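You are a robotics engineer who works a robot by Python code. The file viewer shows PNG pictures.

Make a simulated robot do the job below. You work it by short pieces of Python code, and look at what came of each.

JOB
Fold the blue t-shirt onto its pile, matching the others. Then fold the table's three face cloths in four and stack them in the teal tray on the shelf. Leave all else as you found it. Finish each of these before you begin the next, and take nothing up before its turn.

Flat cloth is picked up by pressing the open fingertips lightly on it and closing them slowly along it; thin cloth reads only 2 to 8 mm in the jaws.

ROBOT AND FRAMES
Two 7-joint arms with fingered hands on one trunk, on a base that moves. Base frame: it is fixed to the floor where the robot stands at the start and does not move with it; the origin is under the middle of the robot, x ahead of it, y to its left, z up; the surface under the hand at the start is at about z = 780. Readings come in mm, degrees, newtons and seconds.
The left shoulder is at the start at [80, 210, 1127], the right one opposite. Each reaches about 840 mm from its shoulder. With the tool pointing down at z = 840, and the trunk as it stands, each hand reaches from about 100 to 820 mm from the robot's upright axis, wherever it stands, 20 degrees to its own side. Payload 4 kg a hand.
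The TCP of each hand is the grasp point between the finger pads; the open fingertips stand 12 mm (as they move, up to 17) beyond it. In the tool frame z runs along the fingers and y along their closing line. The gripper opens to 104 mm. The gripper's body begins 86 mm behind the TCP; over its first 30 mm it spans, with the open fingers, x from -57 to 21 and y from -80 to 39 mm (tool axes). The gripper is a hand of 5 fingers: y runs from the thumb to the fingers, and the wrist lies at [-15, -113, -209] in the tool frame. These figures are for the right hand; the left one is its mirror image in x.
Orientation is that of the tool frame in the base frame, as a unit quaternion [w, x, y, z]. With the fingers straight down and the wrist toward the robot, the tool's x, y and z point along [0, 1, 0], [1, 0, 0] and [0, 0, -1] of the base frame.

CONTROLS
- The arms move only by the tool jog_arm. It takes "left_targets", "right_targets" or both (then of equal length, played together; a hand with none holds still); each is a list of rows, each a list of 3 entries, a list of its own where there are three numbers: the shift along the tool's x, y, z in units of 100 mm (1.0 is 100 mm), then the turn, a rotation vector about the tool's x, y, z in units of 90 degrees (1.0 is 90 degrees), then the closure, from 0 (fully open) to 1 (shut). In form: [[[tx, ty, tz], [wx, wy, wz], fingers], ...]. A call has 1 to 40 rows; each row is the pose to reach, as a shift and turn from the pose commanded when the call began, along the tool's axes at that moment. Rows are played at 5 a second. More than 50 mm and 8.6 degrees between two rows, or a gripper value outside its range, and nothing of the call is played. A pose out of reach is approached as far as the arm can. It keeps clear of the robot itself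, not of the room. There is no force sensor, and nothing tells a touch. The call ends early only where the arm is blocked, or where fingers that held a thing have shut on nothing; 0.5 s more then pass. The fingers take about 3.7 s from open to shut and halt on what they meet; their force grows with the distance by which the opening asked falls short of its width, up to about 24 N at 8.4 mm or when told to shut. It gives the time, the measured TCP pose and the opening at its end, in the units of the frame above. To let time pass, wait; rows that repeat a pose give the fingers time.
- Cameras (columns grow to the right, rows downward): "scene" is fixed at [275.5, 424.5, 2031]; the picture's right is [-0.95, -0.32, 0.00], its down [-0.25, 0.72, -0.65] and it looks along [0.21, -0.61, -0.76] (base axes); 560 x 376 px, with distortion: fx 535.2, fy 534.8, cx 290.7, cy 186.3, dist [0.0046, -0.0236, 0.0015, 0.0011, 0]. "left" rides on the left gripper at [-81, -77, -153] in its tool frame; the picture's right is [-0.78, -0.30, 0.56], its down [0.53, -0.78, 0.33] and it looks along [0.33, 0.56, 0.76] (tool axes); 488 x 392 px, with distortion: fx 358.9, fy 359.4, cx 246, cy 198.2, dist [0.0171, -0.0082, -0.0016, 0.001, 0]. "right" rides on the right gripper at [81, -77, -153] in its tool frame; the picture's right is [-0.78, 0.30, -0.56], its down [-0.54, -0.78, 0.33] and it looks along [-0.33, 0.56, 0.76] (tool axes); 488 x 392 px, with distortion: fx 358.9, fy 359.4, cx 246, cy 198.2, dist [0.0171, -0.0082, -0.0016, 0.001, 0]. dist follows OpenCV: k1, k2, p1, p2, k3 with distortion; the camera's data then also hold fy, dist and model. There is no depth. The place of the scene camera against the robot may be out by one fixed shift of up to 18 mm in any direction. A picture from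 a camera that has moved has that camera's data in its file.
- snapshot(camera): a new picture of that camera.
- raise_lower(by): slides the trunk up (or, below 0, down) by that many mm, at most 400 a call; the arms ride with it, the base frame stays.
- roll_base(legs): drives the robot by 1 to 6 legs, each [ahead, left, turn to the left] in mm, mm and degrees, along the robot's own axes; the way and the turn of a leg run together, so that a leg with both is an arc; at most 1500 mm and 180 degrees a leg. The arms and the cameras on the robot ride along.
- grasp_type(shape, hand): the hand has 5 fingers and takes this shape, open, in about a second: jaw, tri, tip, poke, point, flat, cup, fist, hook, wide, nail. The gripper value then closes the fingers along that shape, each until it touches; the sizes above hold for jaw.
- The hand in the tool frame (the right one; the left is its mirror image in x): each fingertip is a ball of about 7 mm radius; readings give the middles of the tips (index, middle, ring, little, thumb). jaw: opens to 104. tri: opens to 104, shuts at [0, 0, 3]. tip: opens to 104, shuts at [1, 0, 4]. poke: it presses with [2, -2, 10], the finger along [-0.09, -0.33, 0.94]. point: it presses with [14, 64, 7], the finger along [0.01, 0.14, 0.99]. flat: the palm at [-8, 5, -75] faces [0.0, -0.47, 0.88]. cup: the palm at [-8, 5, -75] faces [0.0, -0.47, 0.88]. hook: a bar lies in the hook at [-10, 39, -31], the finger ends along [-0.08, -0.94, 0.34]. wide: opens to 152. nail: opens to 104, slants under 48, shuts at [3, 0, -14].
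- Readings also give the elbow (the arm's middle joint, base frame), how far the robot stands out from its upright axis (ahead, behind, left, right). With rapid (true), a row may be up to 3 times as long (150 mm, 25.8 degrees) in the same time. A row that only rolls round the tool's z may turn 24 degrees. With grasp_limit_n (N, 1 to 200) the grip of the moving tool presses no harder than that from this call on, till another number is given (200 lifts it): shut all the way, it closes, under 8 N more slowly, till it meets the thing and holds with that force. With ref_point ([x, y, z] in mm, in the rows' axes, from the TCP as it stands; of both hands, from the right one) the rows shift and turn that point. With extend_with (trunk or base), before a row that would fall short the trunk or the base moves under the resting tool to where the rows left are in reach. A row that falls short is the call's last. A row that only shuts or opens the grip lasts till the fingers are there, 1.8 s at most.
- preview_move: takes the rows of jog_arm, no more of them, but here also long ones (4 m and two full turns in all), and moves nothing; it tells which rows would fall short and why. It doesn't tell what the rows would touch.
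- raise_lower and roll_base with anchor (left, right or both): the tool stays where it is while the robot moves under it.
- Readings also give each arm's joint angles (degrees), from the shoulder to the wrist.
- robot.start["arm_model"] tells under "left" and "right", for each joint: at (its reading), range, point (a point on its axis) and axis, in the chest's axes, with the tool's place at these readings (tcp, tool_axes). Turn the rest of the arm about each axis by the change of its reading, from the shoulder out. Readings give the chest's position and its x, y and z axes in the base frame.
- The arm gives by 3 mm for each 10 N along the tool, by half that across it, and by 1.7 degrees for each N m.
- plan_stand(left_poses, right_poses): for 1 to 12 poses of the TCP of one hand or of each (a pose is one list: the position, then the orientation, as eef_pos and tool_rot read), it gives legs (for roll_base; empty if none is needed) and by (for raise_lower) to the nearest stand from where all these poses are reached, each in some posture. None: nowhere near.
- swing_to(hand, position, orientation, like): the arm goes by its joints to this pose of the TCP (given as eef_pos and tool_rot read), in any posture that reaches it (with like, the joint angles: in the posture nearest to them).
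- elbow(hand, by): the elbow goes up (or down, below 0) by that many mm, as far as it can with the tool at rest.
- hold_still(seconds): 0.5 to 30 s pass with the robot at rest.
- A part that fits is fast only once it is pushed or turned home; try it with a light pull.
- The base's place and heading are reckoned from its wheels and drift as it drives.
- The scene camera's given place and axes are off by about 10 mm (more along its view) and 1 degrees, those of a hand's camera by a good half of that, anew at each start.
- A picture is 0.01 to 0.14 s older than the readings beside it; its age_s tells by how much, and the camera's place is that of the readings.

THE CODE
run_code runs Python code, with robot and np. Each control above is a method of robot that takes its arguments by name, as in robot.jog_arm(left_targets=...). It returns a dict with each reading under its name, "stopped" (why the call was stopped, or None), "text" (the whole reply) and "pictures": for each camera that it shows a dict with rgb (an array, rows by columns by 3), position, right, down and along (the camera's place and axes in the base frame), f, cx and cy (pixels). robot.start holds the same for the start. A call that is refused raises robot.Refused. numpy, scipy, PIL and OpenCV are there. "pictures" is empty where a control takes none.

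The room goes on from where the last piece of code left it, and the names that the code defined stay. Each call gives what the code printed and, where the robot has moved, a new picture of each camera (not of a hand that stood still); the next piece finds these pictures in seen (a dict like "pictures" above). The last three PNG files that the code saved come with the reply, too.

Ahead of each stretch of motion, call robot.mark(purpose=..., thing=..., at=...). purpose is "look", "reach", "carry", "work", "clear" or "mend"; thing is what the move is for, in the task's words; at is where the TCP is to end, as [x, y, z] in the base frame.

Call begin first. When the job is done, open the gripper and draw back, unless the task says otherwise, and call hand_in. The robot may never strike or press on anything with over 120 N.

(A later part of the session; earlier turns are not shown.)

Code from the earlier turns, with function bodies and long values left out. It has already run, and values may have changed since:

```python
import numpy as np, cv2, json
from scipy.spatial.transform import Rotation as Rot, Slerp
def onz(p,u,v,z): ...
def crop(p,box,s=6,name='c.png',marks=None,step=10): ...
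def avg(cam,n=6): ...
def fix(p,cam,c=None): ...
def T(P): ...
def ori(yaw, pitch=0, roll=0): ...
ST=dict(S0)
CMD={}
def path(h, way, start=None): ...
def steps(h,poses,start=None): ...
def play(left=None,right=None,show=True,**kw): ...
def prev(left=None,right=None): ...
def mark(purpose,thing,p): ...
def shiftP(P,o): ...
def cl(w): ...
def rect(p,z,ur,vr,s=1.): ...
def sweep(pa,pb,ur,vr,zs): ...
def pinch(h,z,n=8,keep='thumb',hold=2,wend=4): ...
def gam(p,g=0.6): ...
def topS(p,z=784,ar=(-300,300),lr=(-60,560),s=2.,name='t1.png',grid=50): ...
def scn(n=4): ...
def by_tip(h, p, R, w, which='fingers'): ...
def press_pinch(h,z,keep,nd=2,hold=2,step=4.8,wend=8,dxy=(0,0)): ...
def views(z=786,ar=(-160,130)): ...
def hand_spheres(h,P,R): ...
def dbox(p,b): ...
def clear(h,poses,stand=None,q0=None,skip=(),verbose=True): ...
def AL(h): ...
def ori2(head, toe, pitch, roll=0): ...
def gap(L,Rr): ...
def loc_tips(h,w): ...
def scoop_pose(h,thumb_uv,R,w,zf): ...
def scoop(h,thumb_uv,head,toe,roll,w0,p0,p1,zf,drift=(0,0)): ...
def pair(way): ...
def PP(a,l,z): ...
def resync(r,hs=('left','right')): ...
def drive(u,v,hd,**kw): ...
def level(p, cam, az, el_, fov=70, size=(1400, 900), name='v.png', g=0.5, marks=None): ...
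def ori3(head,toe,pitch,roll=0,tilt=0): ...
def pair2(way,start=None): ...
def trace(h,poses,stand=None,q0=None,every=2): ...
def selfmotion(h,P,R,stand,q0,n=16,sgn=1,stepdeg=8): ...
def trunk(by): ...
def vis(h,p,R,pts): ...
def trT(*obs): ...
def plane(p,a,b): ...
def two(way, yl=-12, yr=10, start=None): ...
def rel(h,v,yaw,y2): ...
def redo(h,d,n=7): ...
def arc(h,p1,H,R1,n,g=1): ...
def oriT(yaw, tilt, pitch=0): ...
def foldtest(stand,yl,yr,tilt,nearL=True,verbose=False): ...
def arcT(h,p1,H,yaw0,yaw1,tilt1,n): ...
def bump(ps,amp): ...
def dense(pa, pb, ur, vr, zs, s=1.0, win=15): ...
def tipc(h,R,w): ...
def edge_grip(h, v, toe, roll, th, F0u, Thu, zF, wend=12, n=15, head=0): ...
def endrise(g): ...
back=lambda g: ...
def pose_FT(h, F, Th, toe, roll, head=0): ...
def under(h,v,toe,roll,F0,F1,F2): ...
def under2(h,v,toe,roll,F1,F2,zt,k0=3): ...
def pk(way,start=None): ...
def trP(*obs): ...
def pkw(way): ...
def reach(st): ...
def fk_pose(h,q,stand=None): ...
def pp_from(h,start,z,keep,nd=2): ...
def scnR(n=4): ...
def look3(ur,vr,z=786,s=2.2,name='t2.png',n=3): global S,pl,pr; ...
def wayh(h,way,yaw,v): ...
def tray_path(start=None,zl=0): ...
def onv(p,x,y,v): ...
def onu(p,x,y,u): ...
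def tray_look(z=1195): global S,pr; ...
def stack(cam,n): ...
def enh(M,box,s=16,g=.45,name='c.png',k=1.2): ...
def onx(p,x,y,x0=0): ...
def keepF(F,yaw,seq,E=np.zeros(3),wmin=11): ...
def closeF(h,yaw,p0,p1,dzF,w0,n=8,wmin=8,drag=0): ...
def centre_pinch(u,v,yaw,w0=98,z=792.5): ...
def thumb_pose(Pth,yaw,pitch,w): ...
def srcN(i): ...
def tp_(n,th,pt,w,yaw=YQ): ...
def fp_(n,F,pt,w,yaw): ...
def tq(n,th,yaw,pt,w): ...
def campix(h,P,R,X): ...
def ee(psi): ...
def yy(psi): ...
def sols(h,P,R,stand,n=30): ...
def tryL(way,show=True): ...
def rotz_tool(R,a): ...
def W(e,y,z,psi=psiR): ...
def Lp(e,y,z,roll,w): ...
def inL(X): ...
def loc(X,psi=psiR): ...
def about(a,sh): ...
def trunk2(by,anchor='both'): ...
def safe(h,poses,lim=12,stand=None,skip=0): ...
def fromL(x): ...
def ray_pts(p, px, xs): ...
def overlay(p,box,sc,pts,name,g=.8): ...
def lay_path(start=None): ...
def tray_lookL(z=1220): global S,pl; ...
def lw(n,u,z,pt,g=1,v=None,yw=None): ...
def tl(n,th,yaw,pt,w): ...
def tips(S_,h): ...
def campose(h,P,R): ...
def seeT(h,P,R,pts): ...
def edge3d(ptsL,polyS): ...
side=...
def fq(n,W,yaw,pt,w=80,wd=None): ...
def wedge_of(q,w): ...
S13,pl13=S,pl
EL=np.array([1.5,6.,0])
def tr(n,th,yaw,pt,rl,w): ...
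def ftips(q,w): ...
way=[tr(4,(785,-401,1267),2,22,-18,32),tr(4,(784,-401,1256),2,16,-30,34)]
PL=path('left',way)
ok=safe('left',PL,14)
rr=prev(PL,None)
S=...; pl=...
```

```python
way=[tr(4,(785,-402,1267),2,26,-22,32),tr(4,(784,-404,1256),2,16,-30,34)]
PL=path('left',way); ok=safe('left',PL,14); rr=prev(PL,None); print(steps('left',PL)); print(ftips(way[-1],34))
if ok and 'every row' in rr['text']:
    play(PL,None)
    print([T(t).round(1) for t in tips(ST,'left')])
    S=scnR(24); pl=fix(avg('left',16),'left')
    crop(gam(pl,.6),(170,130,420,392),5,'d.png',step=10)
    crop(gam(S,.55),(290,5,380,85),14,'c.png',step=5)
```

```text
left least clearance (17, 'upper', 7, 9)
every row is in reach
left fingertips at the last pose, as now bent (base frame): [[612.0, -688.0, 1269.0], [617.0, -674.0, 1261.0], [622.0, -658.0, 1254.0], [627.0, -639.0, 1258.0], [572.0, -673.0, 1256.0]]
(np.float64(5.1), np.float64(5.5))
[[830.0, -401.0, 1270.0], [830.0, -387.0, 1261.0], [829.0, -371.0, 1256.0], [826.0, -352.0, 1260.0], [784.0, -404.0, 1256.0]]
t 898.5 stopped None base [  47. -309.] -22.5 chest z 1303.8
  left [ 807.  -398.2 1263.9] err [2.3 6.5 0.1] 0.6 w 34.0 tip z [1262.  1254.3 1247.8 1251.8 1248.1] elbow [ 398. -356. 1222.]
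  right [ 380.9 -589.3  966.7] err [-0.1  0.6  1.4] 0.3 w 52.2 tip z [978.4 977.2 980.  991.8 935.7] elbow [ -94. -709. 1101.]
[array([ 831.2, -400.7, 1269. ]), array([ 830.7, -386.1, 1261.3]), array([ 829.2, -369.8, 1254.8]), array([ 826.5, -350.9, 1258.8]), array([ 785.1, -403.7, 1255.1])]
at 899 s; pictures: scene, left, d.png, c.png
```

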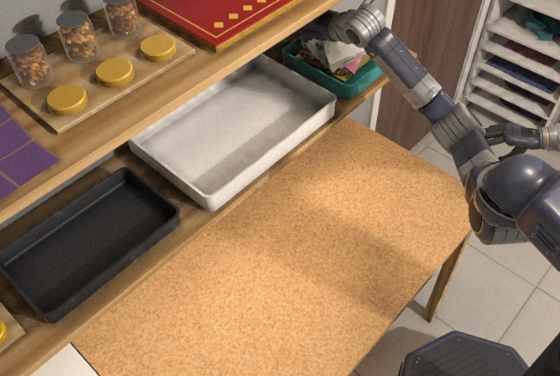

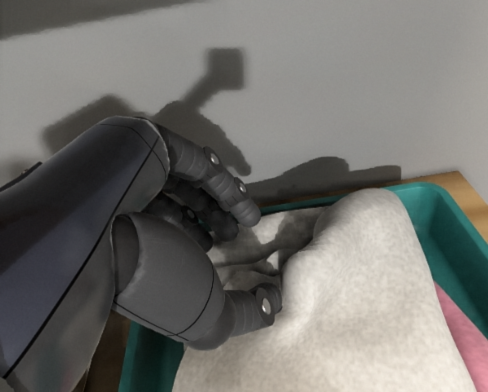

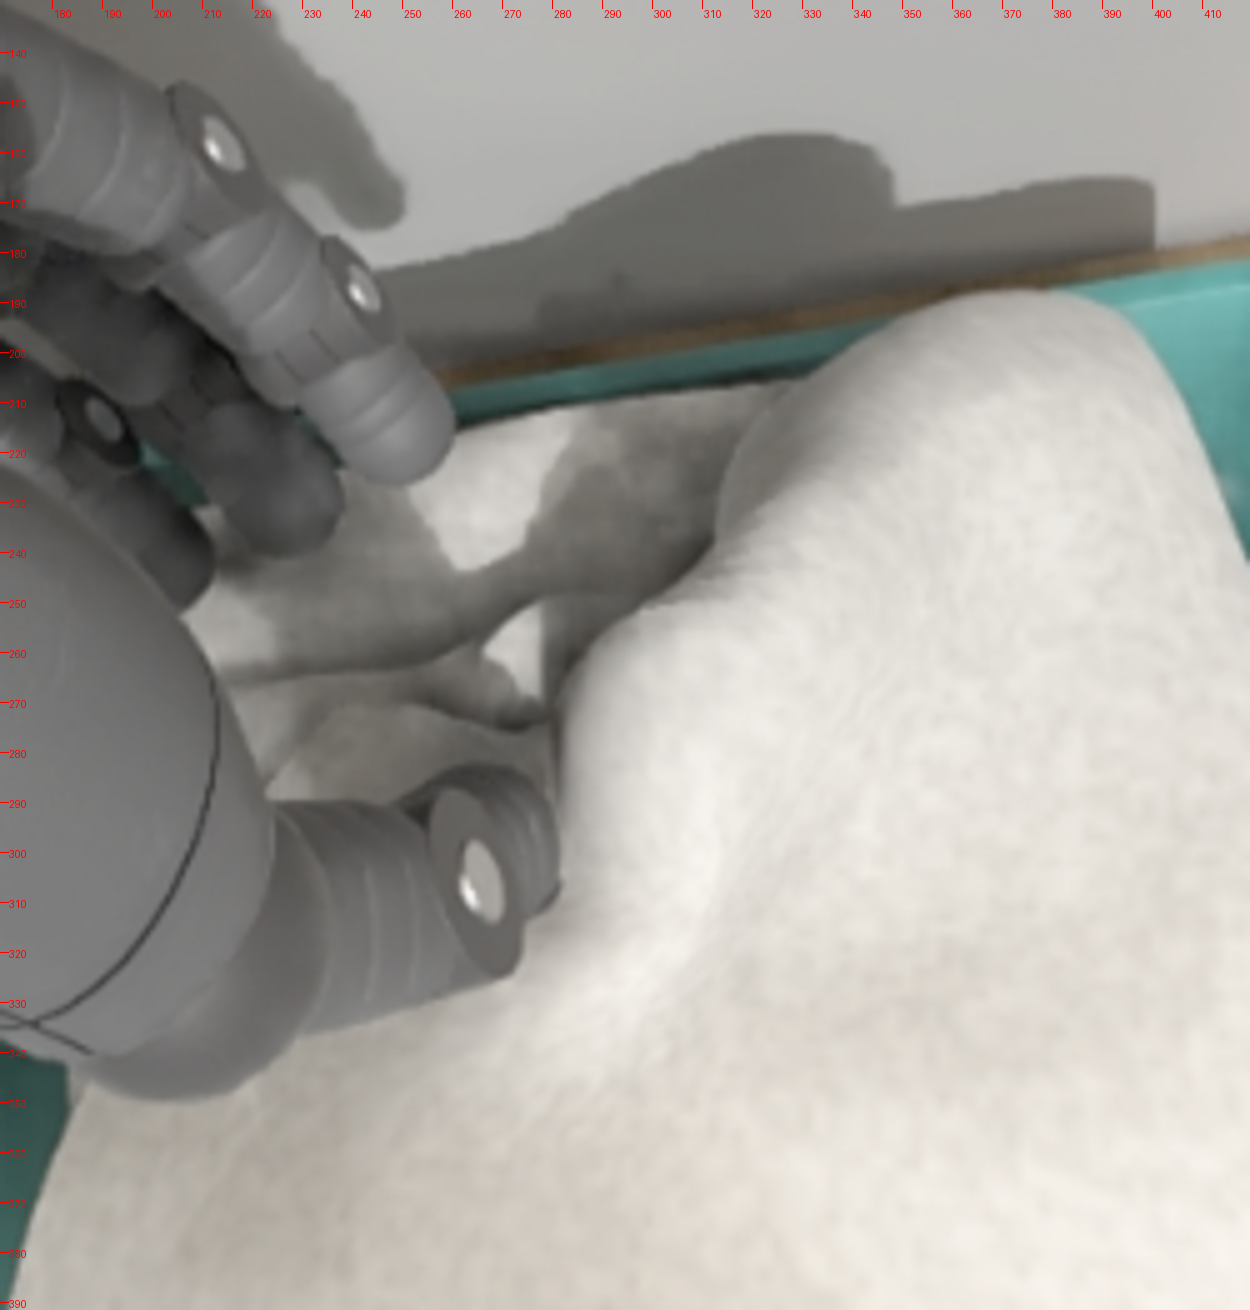

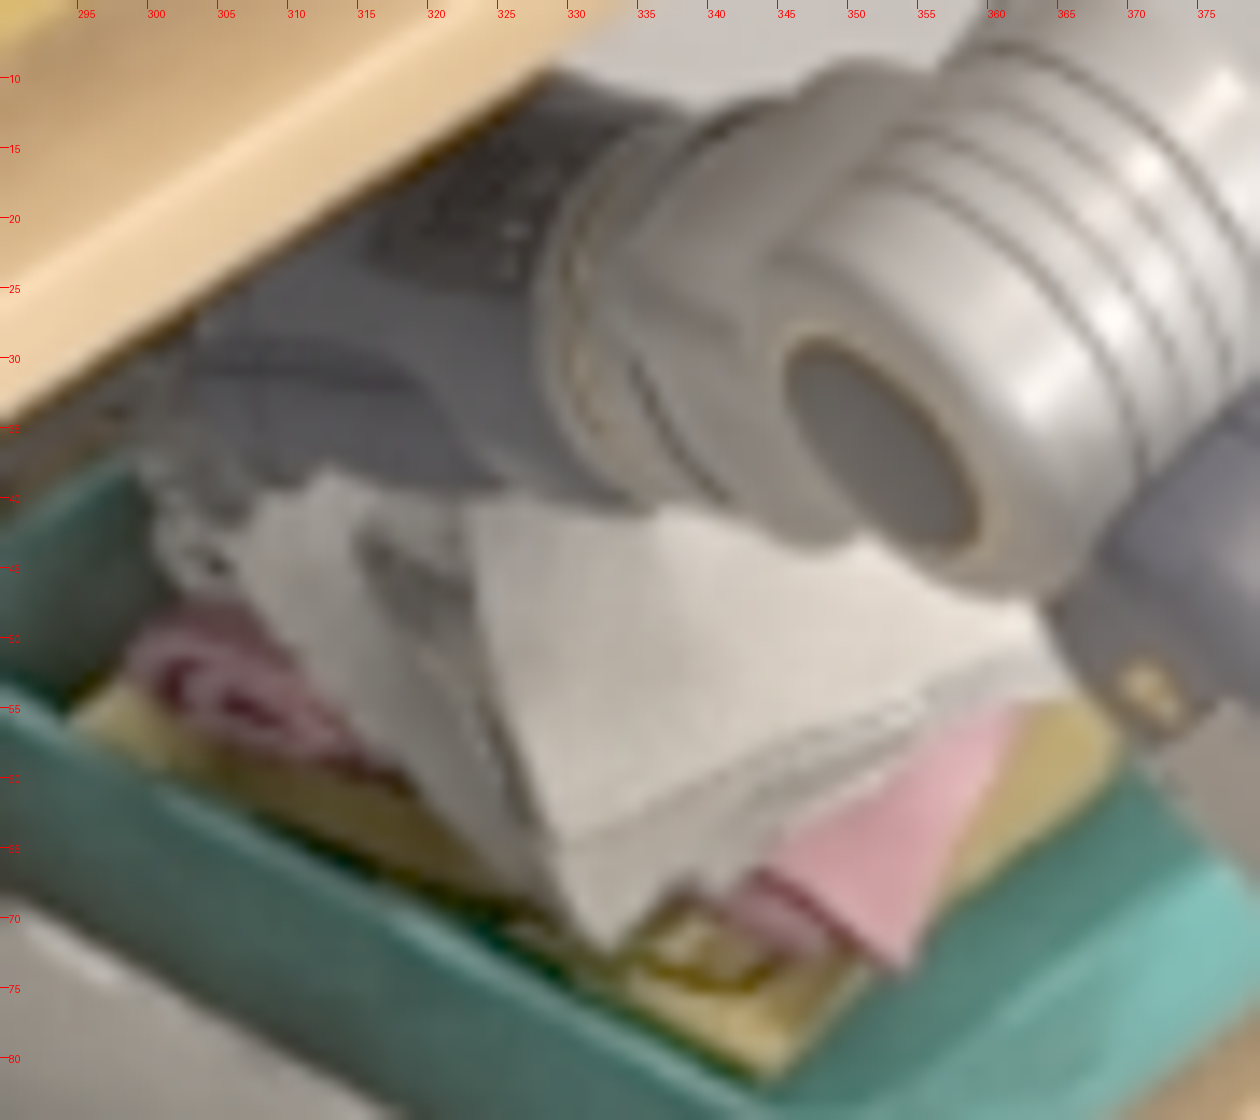

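```python
for n,P_,zs in (('third',((228,280),(242,270),(260,273),(275,275)),(1248,1254)),('lower',((213,265),(240,263),(262,260),(277,248),(298,249)),(1238,1244)),('hump',((281,275),(295,252),(313,240)),(1262,1268)),('bottom half',((210,231),(260,216),(320,206)),(1240,))):
    for z in zs: print(n,z,[T(onz(pl,x,y,z)).round(0).tolist()[:2] for x,y in P_])
print('third corner',trT((S,323,41.5),(pl,226,283)))
for w in (34,24,14,6): 
    q=tr(1,(785,-404,1255),2,16,-30,w); print(w,ftips(q,w))
```

```text
third 1248 [[805.0, -384.0], [810.0, -392.0], [806.0, -402.0], [803.0, -410.0]]
third 1254 [[800.0, -384.0], [806.0, -393.0], [802.0, -402.0], [799.0, -410.0]]
lower 1238 [[825.0, -373.0], [823.0, -390.0], [823.0, -404.0], [830.0, -414.0], [827.0, -427.0]]
lower 1244 [[820.0, -374.0], [818.0, -391.0], [818.0, -404.0], [825.0, -414.0], [822.0, -426.0]]
hump 1262 [[793.0, -413.0], [806.0, -423.0], [812.0, -434.0]]
hump 1268 [[788.0, -413.0], [801.0, -422.0], [807.0, -433.0]]
bottom half 1240 [[852.0, -372.0], [858.0, -407.0], [858.0, -448.0]]
third corner (array([ 800.6, -382.9, 1251.1]), array([0.2, 0.2]))
34 [[831.0, -401.0, 1269.0], [831.0, -387.0, 1260.0], [830.0, -371.0, 1255.0], [827.0, -352.0, 1259.0], [785.0, -404.0, 1255.0]]
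24 [[822.0, -403.0, 1266.0], [821.0, -389.0, 1257.0], [821.0, -372.0, 1253.0], [817.0, -354.0, 1256.0], [785.0, -404.0, 1255.0]]
14 [[812.0, -405.0, 1264.0], [812.0, -390.0, 1255.0], [811.0, -374.0, 1250.0], [808.0, -355.0, 1254.0], [785.0, -404.0, 1255.0]]
6 [[805.0, -406.0, 1262.0], [804.0, -392.0, 1253.0], [804.0, -375.0, 1248.0], [800.0, -357.0, 1252.0], [785.0, -404.0, 1255.0]]
at 899 s; pictures: none, as the robot has not moved
```

```python
EL=np.array([2.3,6.3,0])
q=tr(7,(785,-404,1255),2,16,-30,6)
way=[q,(2,q[1],q[2],1.0)]
PL=path('left',way); ok=safe('left',PL,14); rr=prev(PL,None)
S16,pl16=S,pl
if ok and 'every row' in rr['text']:
    play(PL,None,grasp_limit_n=8)
    print([T(t).round(1) for t in tips(ST,'left')])
    S=scnR(24); pl=fix(avg('left',16),'left')
    crop(gam(pl,.6),(170,130,420,392),5,'d.png',step=10)
    crop(gam(S,.55),(290,5,380,85),14,'c.png',step=5)
```

```text
left least clearance (17, 'upper', 0, 9)
every row is in reach
left fingertips at the last pose, as now bent (base frame): [[601.0, -686.0, 1265.0], [606.0, -672.0, 1257.0], [611.0, -656.0, 1251.0], [616.0, -637.0, 1254.0], [557.0, -671.0, 1252.0]]
t 901.4 stopped None base [  47. -309.] -22.5 chest z 1303.7
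  left [ 793.7 -400.9 1260. ] err [2.2 6.5 0.5] 0.7 w 10.3 tip z [1256.2 1247.5 1240.1 1243.7 1253.3] elbow [ 390. -360. 1214.]
  right [ 380.8 -589.5  966.5] err [-0.2  0.4  1.2] 0.3 w 52.2 tip z [978.2 977.  979.8 991.6 935.5] elbow [ -94. -709. 1101.]
[array([ 800.9, -406.3, 1263.2]), array([ 803.8, -390.6, 1254.5]), array([ 798.7, -374.7, 1247.1]), array([ 797.7, -356.6, 1250.7]), array([ 789.6, -402.5, 1260.3])]
at 901 s; pictures: scene, left, d.png, c.png
```

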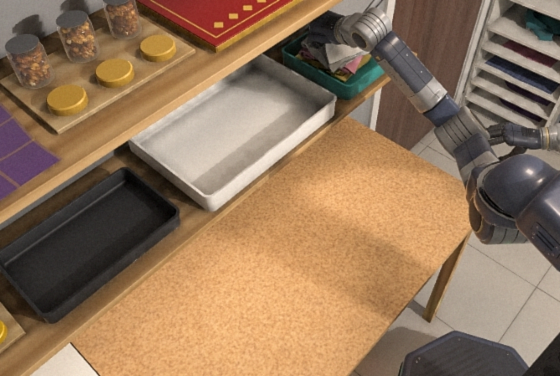

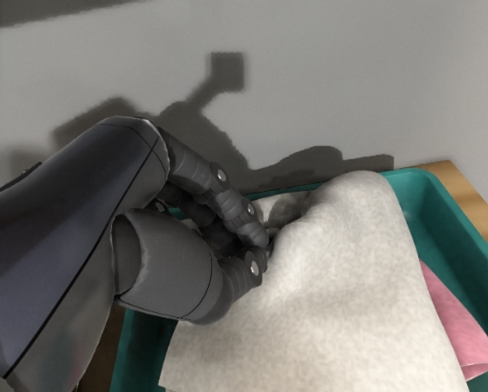

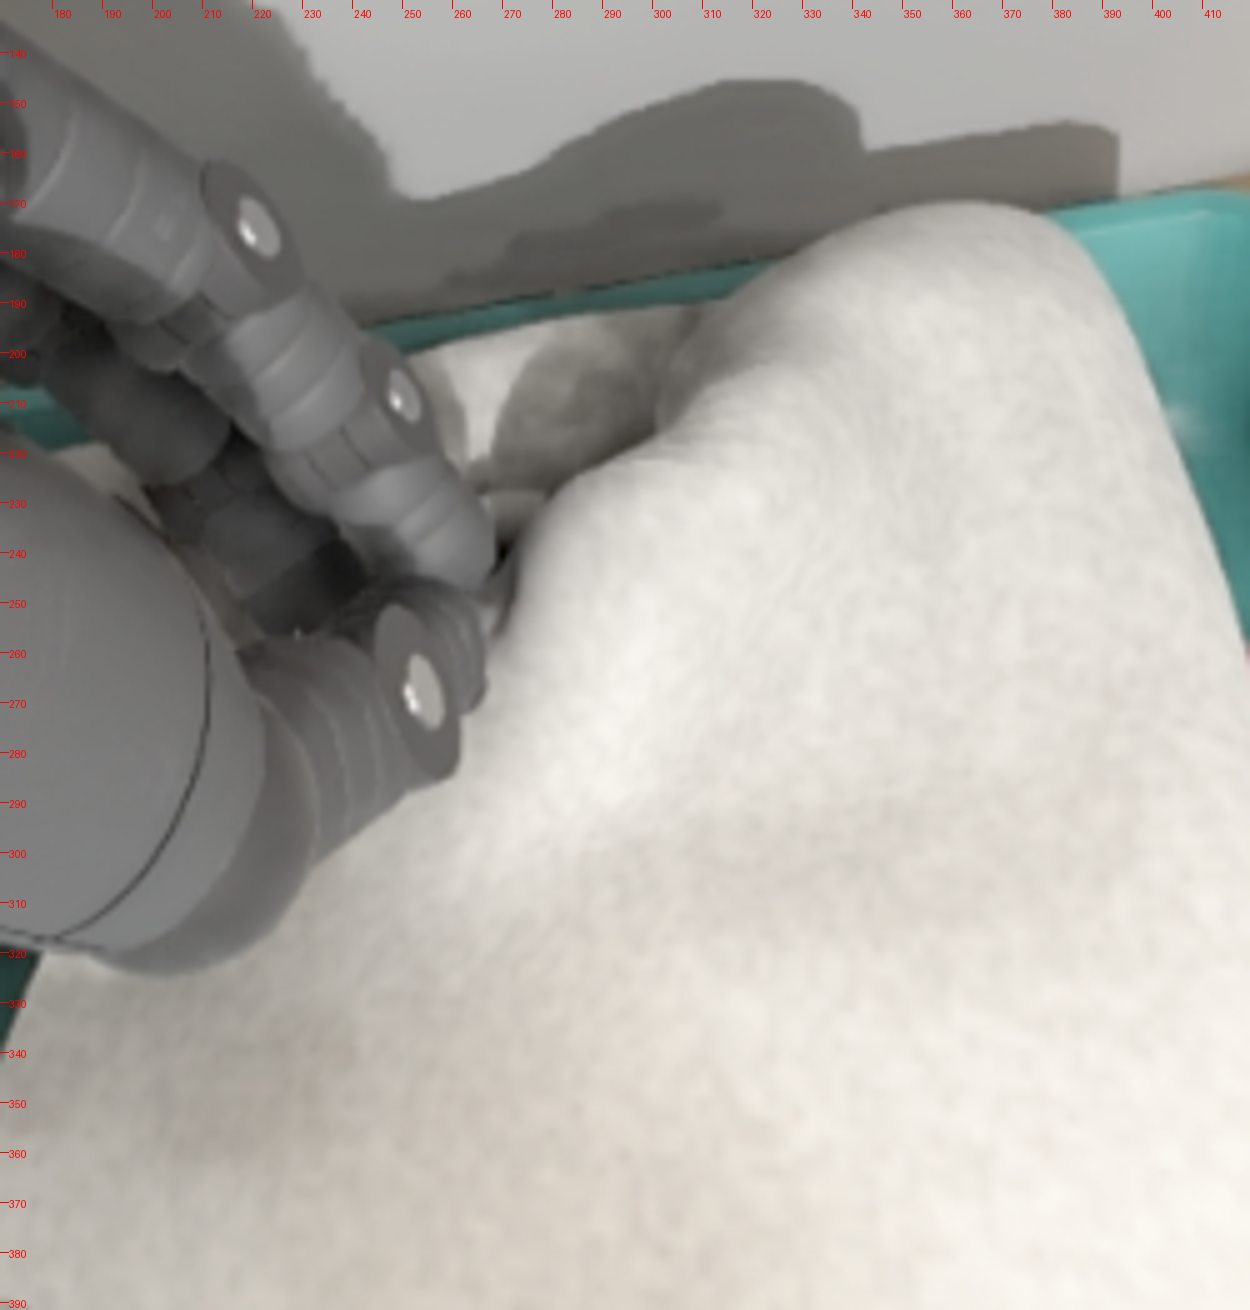

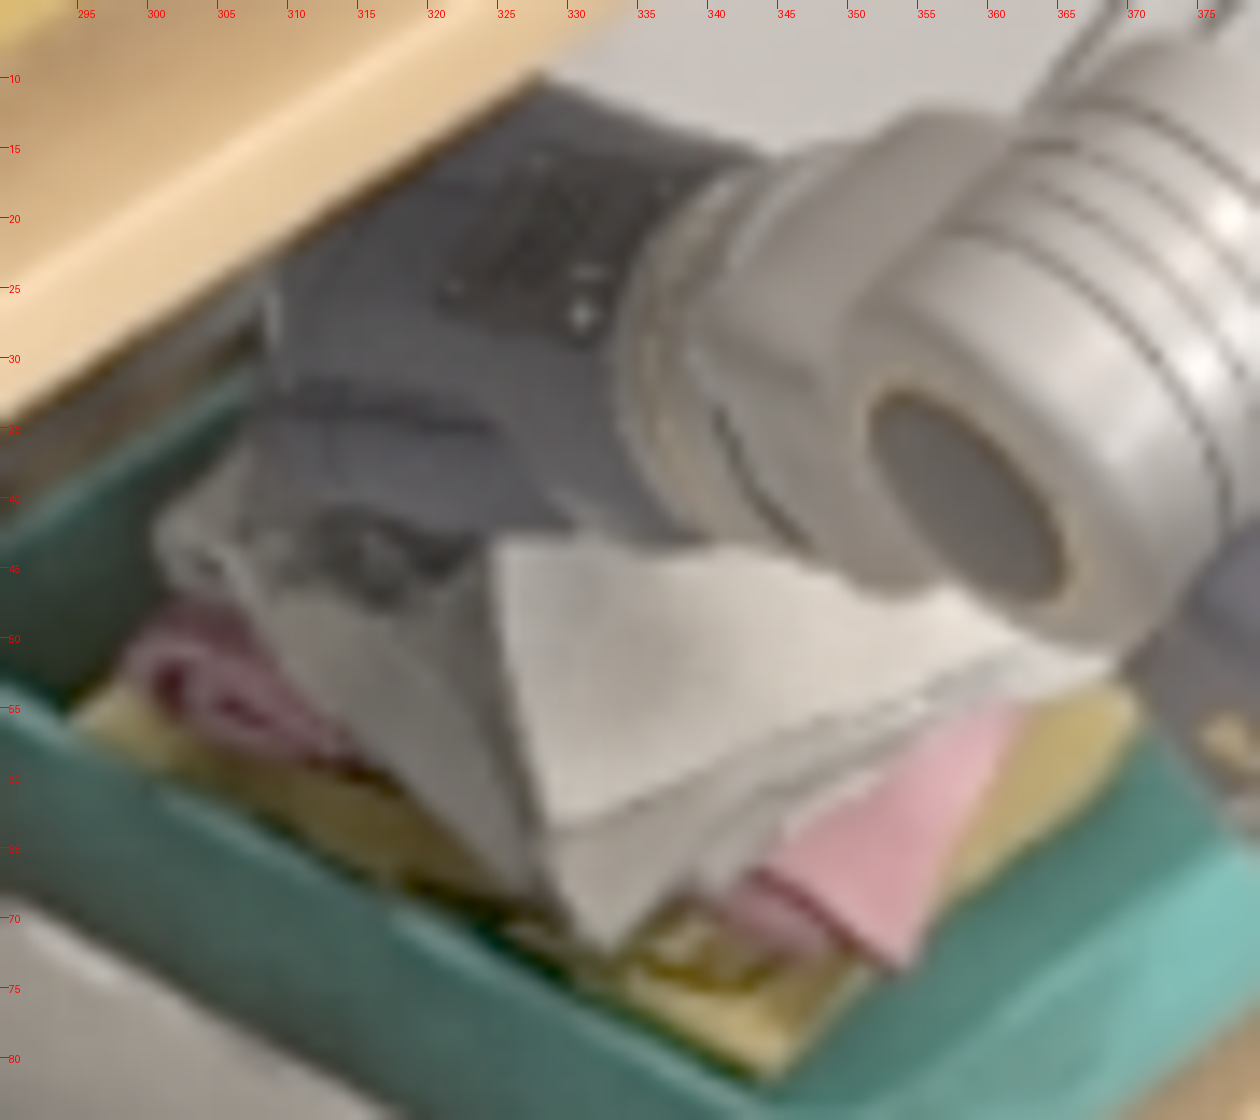

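```python
print(np.array(ST['left_fingertips']).round(1))
P0=T(CMD['left'][0])
way=[(5,P0+np.array([2,-2,20]),ori(2,29,-18),1.0)]
PL=path('left',way); ok=safe('left',PL,14); rr=prev(PL,None); print(steps('left',PL))
S17,pl17=S,pl
if ok and 'every row' in rr['text']:
    play(PL,None)
    print([T(t).round(1) for t in tips(ST,'left')])
    S=scnR(24); pl=fix(avg('left',16),'left')
    crop(gam(pl,.6),(170,130,420,392),5,'d.png',step=10)
    crop(gam(S,.55),(290,5,380,85),14,'c.png',step=5)
```

```text
[[ -6.6   6.6   2. ]
 [ 11.2  10.1   2.8]
 [ 28.9   6.4   0. ]
 [ 42.8   9.6 -11.7]
 [ -1.4  -4.2  -0.7]]
left least clearance (25, 'upper', 0, 9)
every row is in reach
left fingertips at the last pose, as now bent (base frame): [[586.0, -684.0, 1283.0], [594.0, -669.0, 1278.0], [596.0, -652.0, 1274.0], [598.0, -634.0, 1280.0], [577.0, -677.0, 1278.0]]
(np.float64(6.0), np.float64(3.5))
t 902.9 stopped None base [  47. -309.] -22.5 chest z 1303.7
  left [ 795.6 -403.3 1279.9] err [2.1 6.1 0.4] 0.8 w 4.3 tip z [1274.8 1271.2 1266.1 1272.2 1270.6] elbow [ 372. -363. 1189.]
  right [ 380.7 -589.7  966.4] err [-0.3  0.2  1.1] 0.3 w 52.2 tip z [978.1 976.9 979.7 991.5 935.4] elbow [ -93. -708. 1101.]
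[array([ 803.3, -407.8, 1281.8]), array([ 802.2, -391.7, 1278.2]), array([ 798. , -376.1, 1273.1]), array([ 792.5, -358.9, 1279.2]), array([ 793.8, -404.2, 1277.6])]
at 903 s; pictures: scene, left, d.png, c.png
```

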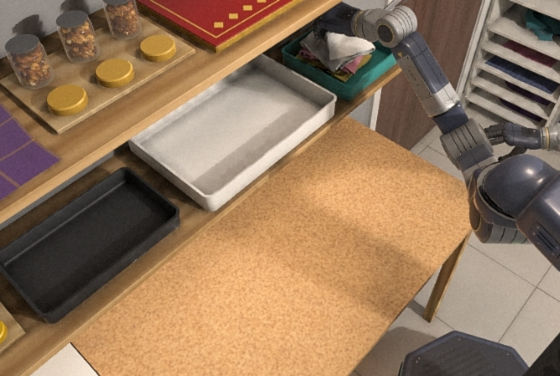

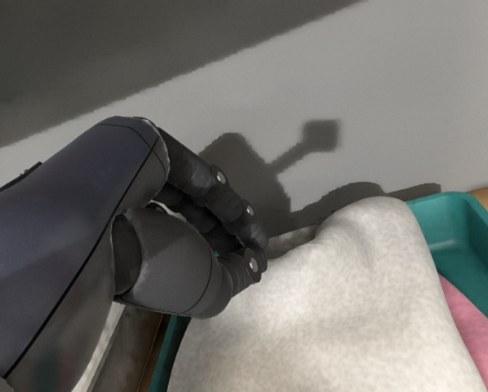

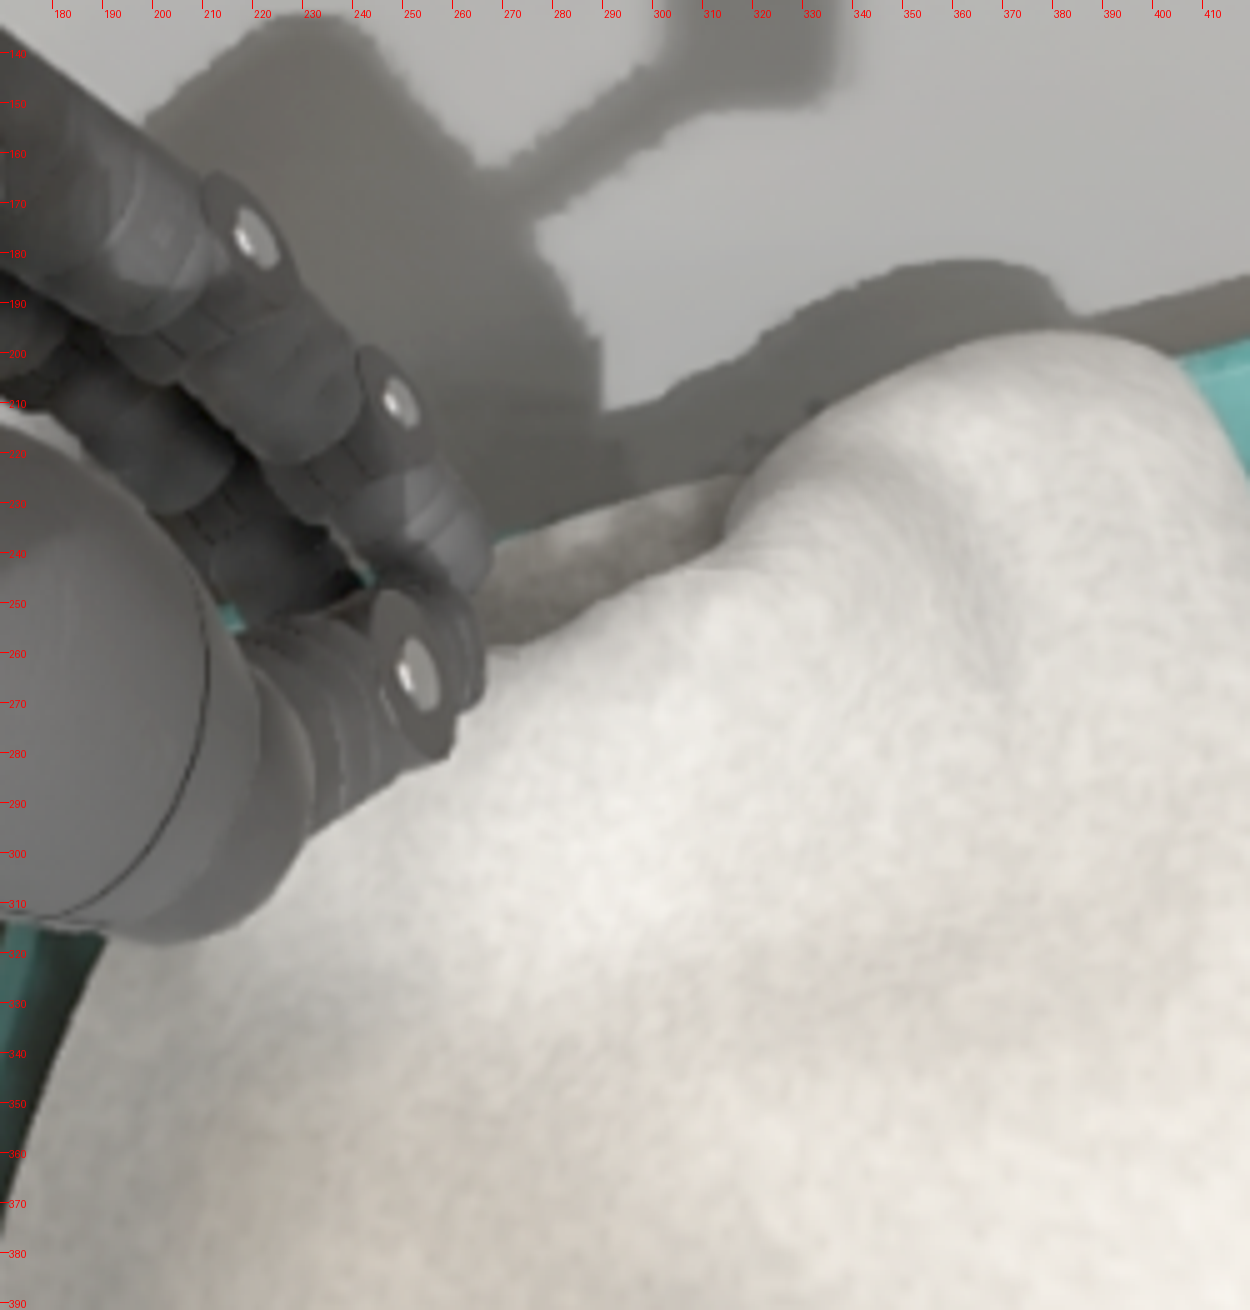

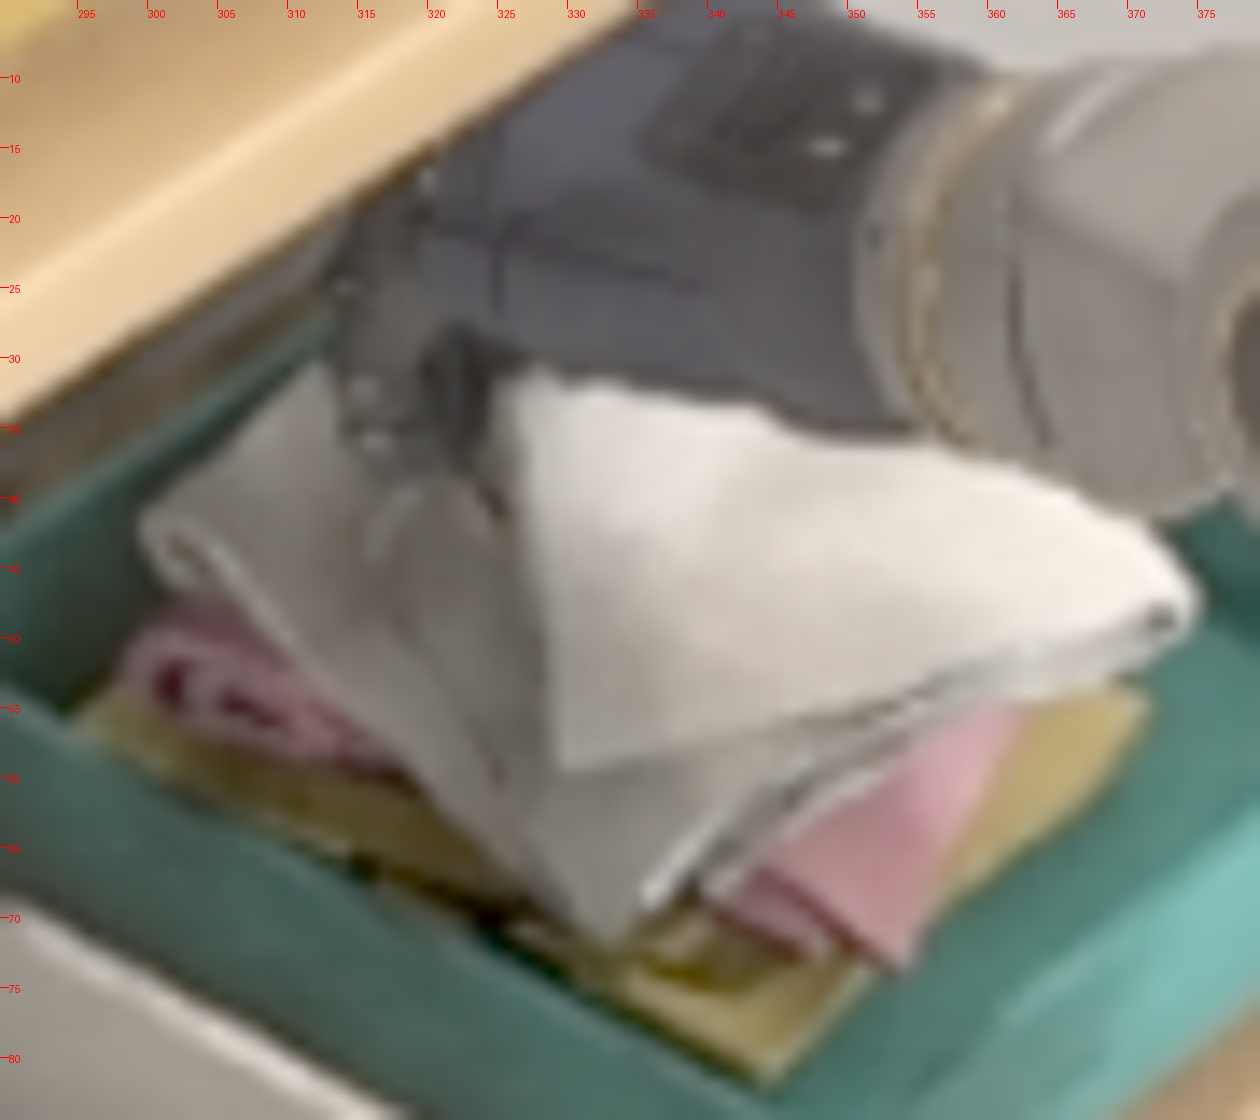

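```python
P0=T(CMD['left'][0])
way=[(5,P0+np.array([4,-4,20]),ori(2,37,-6),1.0)]
PL=path('left',way); ok=safe('left',PL,14); rr=prev(PL,None); print(steps('left',PL))
S18,pl18=S,pl
if ok and 'every row' in rr['text']:
    play(PL,None)
    print([T(t).round(1) for t in tips(ST,'left')])
    S=scnR(24); pl=fix(avg('left',16),'left')
    crop(gam(pl,.6),(170,130,420,392),4,'d.png',step=10)
    side(S13,S,box=(295,5,375,85),sc=11)
```

```text
left least clearance (37, 'upper', 0, 9)
every row is in reach
left fingertips at the last pose, as now bent (base frame): [[588.0, -688.0, 1302.0], [593.0, -673.0, 1301.0], [596.0, -656.0, 1299.0], [596.0, -639.0, 1308.0], [581.0, -681.0, 1297.0]]
(np.float64(6.2), np.float64(2.9))
STOPPED stopped in row 5 (left hand): the held thing left the tool; the commanded pose is now the measured one
time: 904.4
left_eef_pos: [582.5, -682.0, 1299.7]
left_tool_rot: [0.291, 0.764, 0.558, 0.14]
left_width: 0.0
left_shape: jaw
left_fingertips: [[-5.4, 6.5, 3.2], [11.0, 4.3, 3.6], [27.9, 4.2, 0.0], [42.5, 5.6, -12.1], [-0.2, -3.2, 1.9]]
left_joint angles: [-27.5, 69.2, 28.3, 72.8, -51.0, -59.6, 17.1]
left_elbow: [206.0, -474.0, 1181.0]
right_eef_pos: [126.1, -690.5, 966.4]
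right_tool_rot: [0.207, 0.603, 0.728, 0.253]
right_width: 52.2
right_shape: jaw
right_fingertips: [[6.0, 34.6, 3.4], [-10.6, 32.6, 3.3], [-27.2, 33.9, 0.7], [-42.4, 36.3, -12.5], [0.3, -34.2, 3.6]]
right_joint angles: [101.0,
t 904.4 stopped stopped in row 5 (left hand): the held thing left the tool; the commanded pose is now the measured one base [  47. -309.] -22.5 chest z 1303.7
  left [ 799.1 -407.2 1299.7] err [1.6 6.2 0.2] 0.8 w 0.0 tip z [1294.7 1291.2 1292.1 1300.9 1289.3] elbow [ 372. -359. 1181.]
  right [ 380.7 -589.7  966.4] err [-0.3  0.2  1.1] 0.3 w 52.2 tip z [978.1 976.9 979.7 991.5 935.4] elbow [ -93. -708. 1101.]
[array([ 806.5, -412.1, 1301.7]), array([ 804.2, -396. , 1298.2]), array([ 801.2, -379. , 1299.1]), array([ 794.3, -363.7, 1307.9]), array([ 797.8, -407.8, 1296.3])]
at 904 s; pictures: scene, left, d.png, c.png
```

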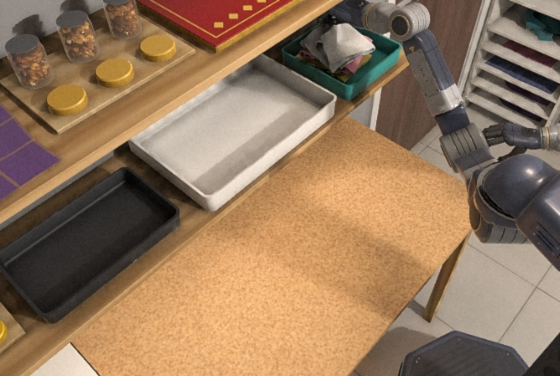

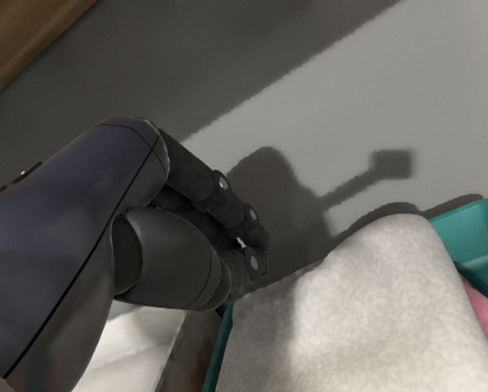

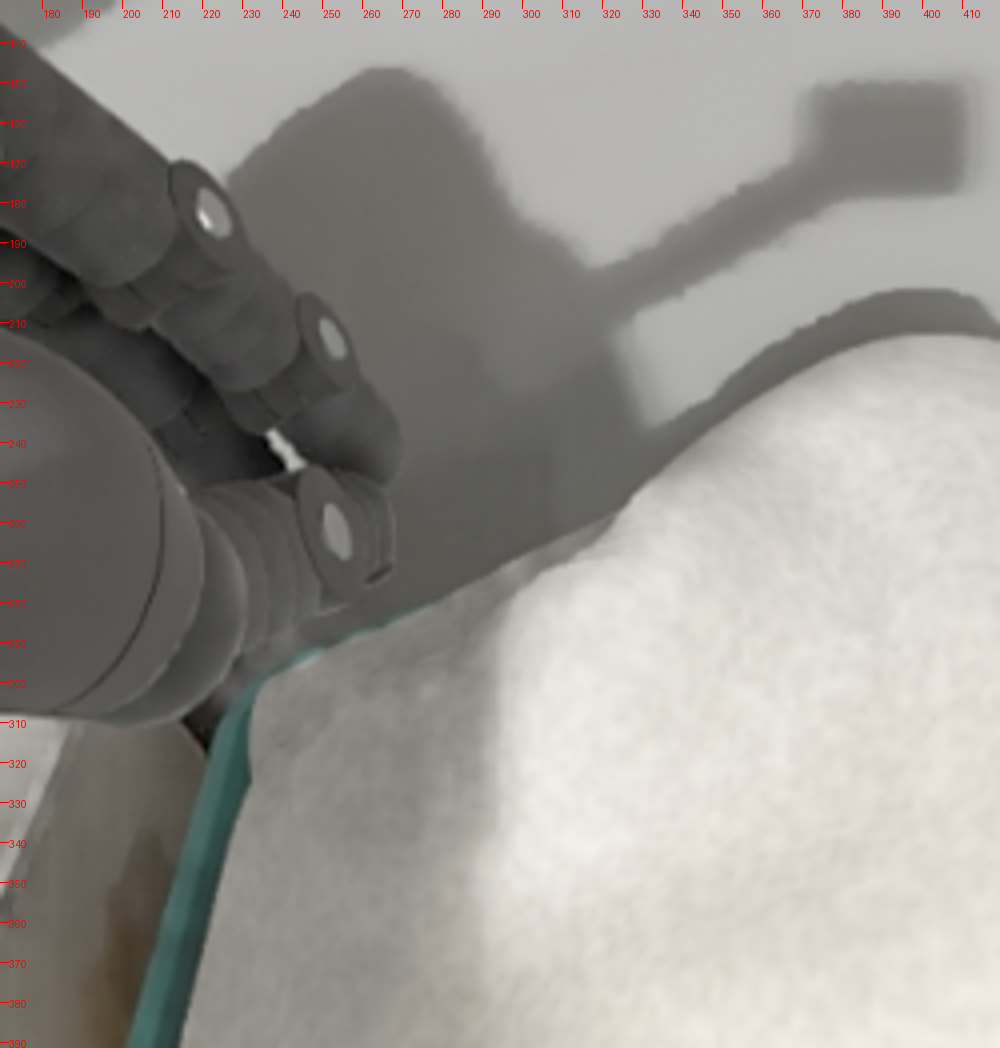

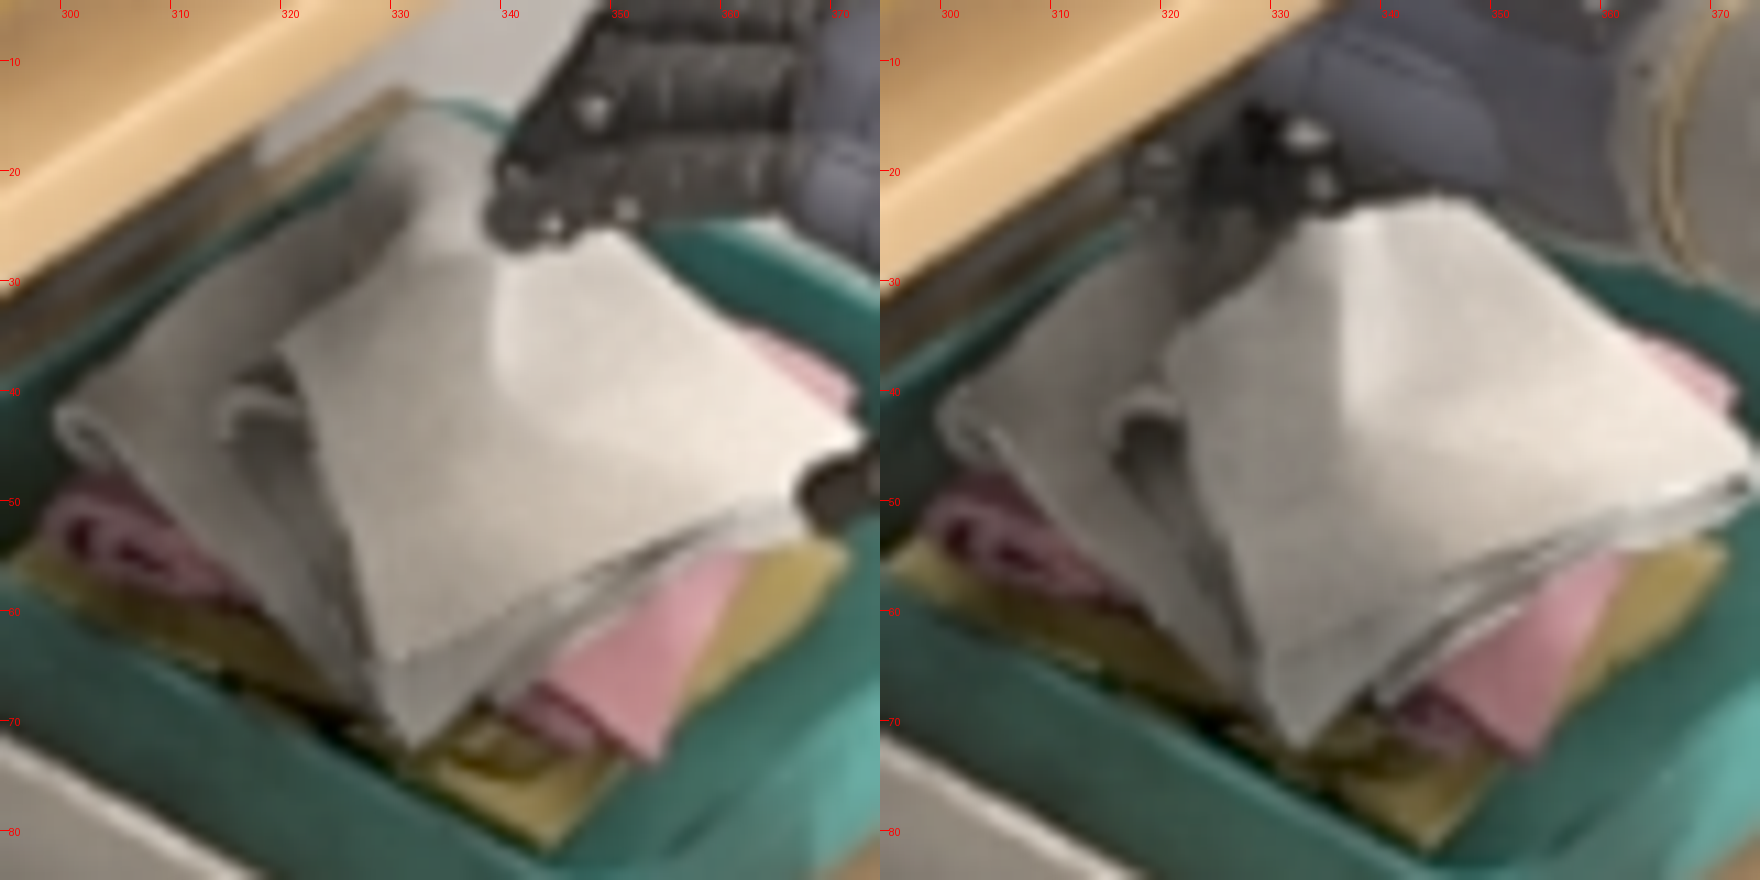

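```python
q_=ST['left_tool_rot']; CMD['left']=(np.array(ST['left_eef_pos'],float),Rot.from_quat([q_[1],q_[2],q_[3],q_[0]]).as_matrix())
print('third corner',trT((S,320.3,37),(pl,232,322)))
EL=np.array([2.,6.3,0])
way=[tr(6,(786,-388,1284),-16,36,-14,24),tr(4,(784,-382,1266),-28,28,-18,36),tr(4,(784,-382,1250),-28,22,-18,36)]
PL=path('left',way); ok=safe('left',PL,14); clear('left',PL); rr=prev(PL,None); print(steps('left',PL))
for w in (36,24,14,6): print(w,ftips(tr(1,(784,-382,1250),-28,22,-18,w),w))
```

```text
third corner (array([ 799.7, -372.6, 1266.5]), array([2.8, 2.8]))
left least clearance (19, 'upper', 13, 9)
left ik err 0.0 {'upper': (19, 13, 9)} q [-11.  77.  41.  63.  -8. -79. -20.]
every row is in reach
left fingertips at the last pose, as now bent (base frame): [[591.0, -681.0, 1262.0], [602.0, -670.0, 1256.0], [614.0, -658.0, 1254.0], [627.0, -644.0, 1261.0], [589.0, -670.0, 1258.0]]
(np.float64(6.0), np.float64(4.2))
36 [[825.0, -404.0, 1269.0], [833.0, -390.0, 1263.0], [840.0, -375.0, 1262.0], [845.0, -357.0, 1269.0], [784.0, -382.0, 1250.0]]
24 [[815.0, -400.0, 1265.0], [822.0, -386.0, 1259.0], [830.0, -371.0, 1258.0], [835.0, -353.0, 1265.0], [784.0, -382.0, 1250.0]]
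14 [[806.0, -397.0, 1261.0], [814.0, -383.0, 1255.0], [821.0, -367.0, 1254.0], [826.0, -350.0, 1261.0], [784.0, -382.0, 1250.0]]
6 [[799.0, -394.0, 1258.0], [807.0, -380.0, 1252.0], [814.0, -365.0, 1251.0], [819.0, -347.0, 1259.0], [784.0, -382.0, 1250.0]]
at 904 s; pictures: scene
```

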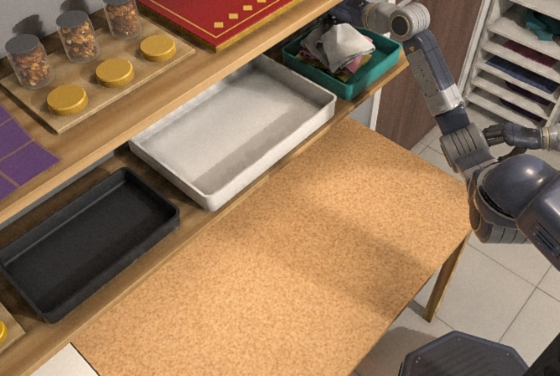

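```python
way=[tr(6,(783,-390,1284),-16,36,-14,24),tr(4,(780,-384,1266),-28,28,-18,38),tr(4,(780,-384,1248),-28,21,-19,38)]
PL=path('left',way); ok=safe('left',PL,14); rr=prev(PL,None); print(steps('left',PL))
if ok and 'every row' in rr['text']:
    mark('mend','white face cloth',tuple(way[-1][1]+EL))
    play(PL,None,grasp_limit_n=200)
    print([T(t).round(1) for t in tips(ST,'left')])
    S=scnR(24); pl=fix(avg('left',16),'left')
    crop(gam(pl,.6),(170,130,420,392),5,'d.png',step=10)
    crop(gam(S,.55),(290,5,380,85),12,'c.png',step=5)
```

```text
left least clearance (20, 'upper', 8, 9)
every row is in reach
left fingertips at the last pose, as now bent (base frame): [[587.0, -682.0, 1260.0], [598.0, -671.0, 1253.0], [611.0, -659.0, 1251.0], [623.0, -645.0, 1258.0], [585.0, -671.0, 1256.0]]
(np.float64(6.8), np.float64(4.2))
t 907.5 stopped None base [  47. -309.] -22.5 chest z 1303.7
  left [ 800.9 -396.8 1259.4] err [0.5 1.1 0.4] 0.1 w 37.2 tip z [1259.5 1254.7 1252.2 1258.5 1241.5] elbow [ 437. -310. 1219.]
  right [ 380.9 -589.3  966.4] err [-0.1  0.6  1.1] 0.3 w 52.2 tip z [978.1 976.9 979.7 991.5 935.4] elbow [ -94. -709. 1101.]
[array([ 821.7, -412.1, 1266.5]), array([ 828.8, -398.4, 1261.7]), array([ 836.6, -382.7, 1259.2]), array([ 843.4, -365.6, 1265.5]), array([ 778.5, -388.9, 1248.5])]
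at 908 s; pictures: scene, left, d.png, c.png
```

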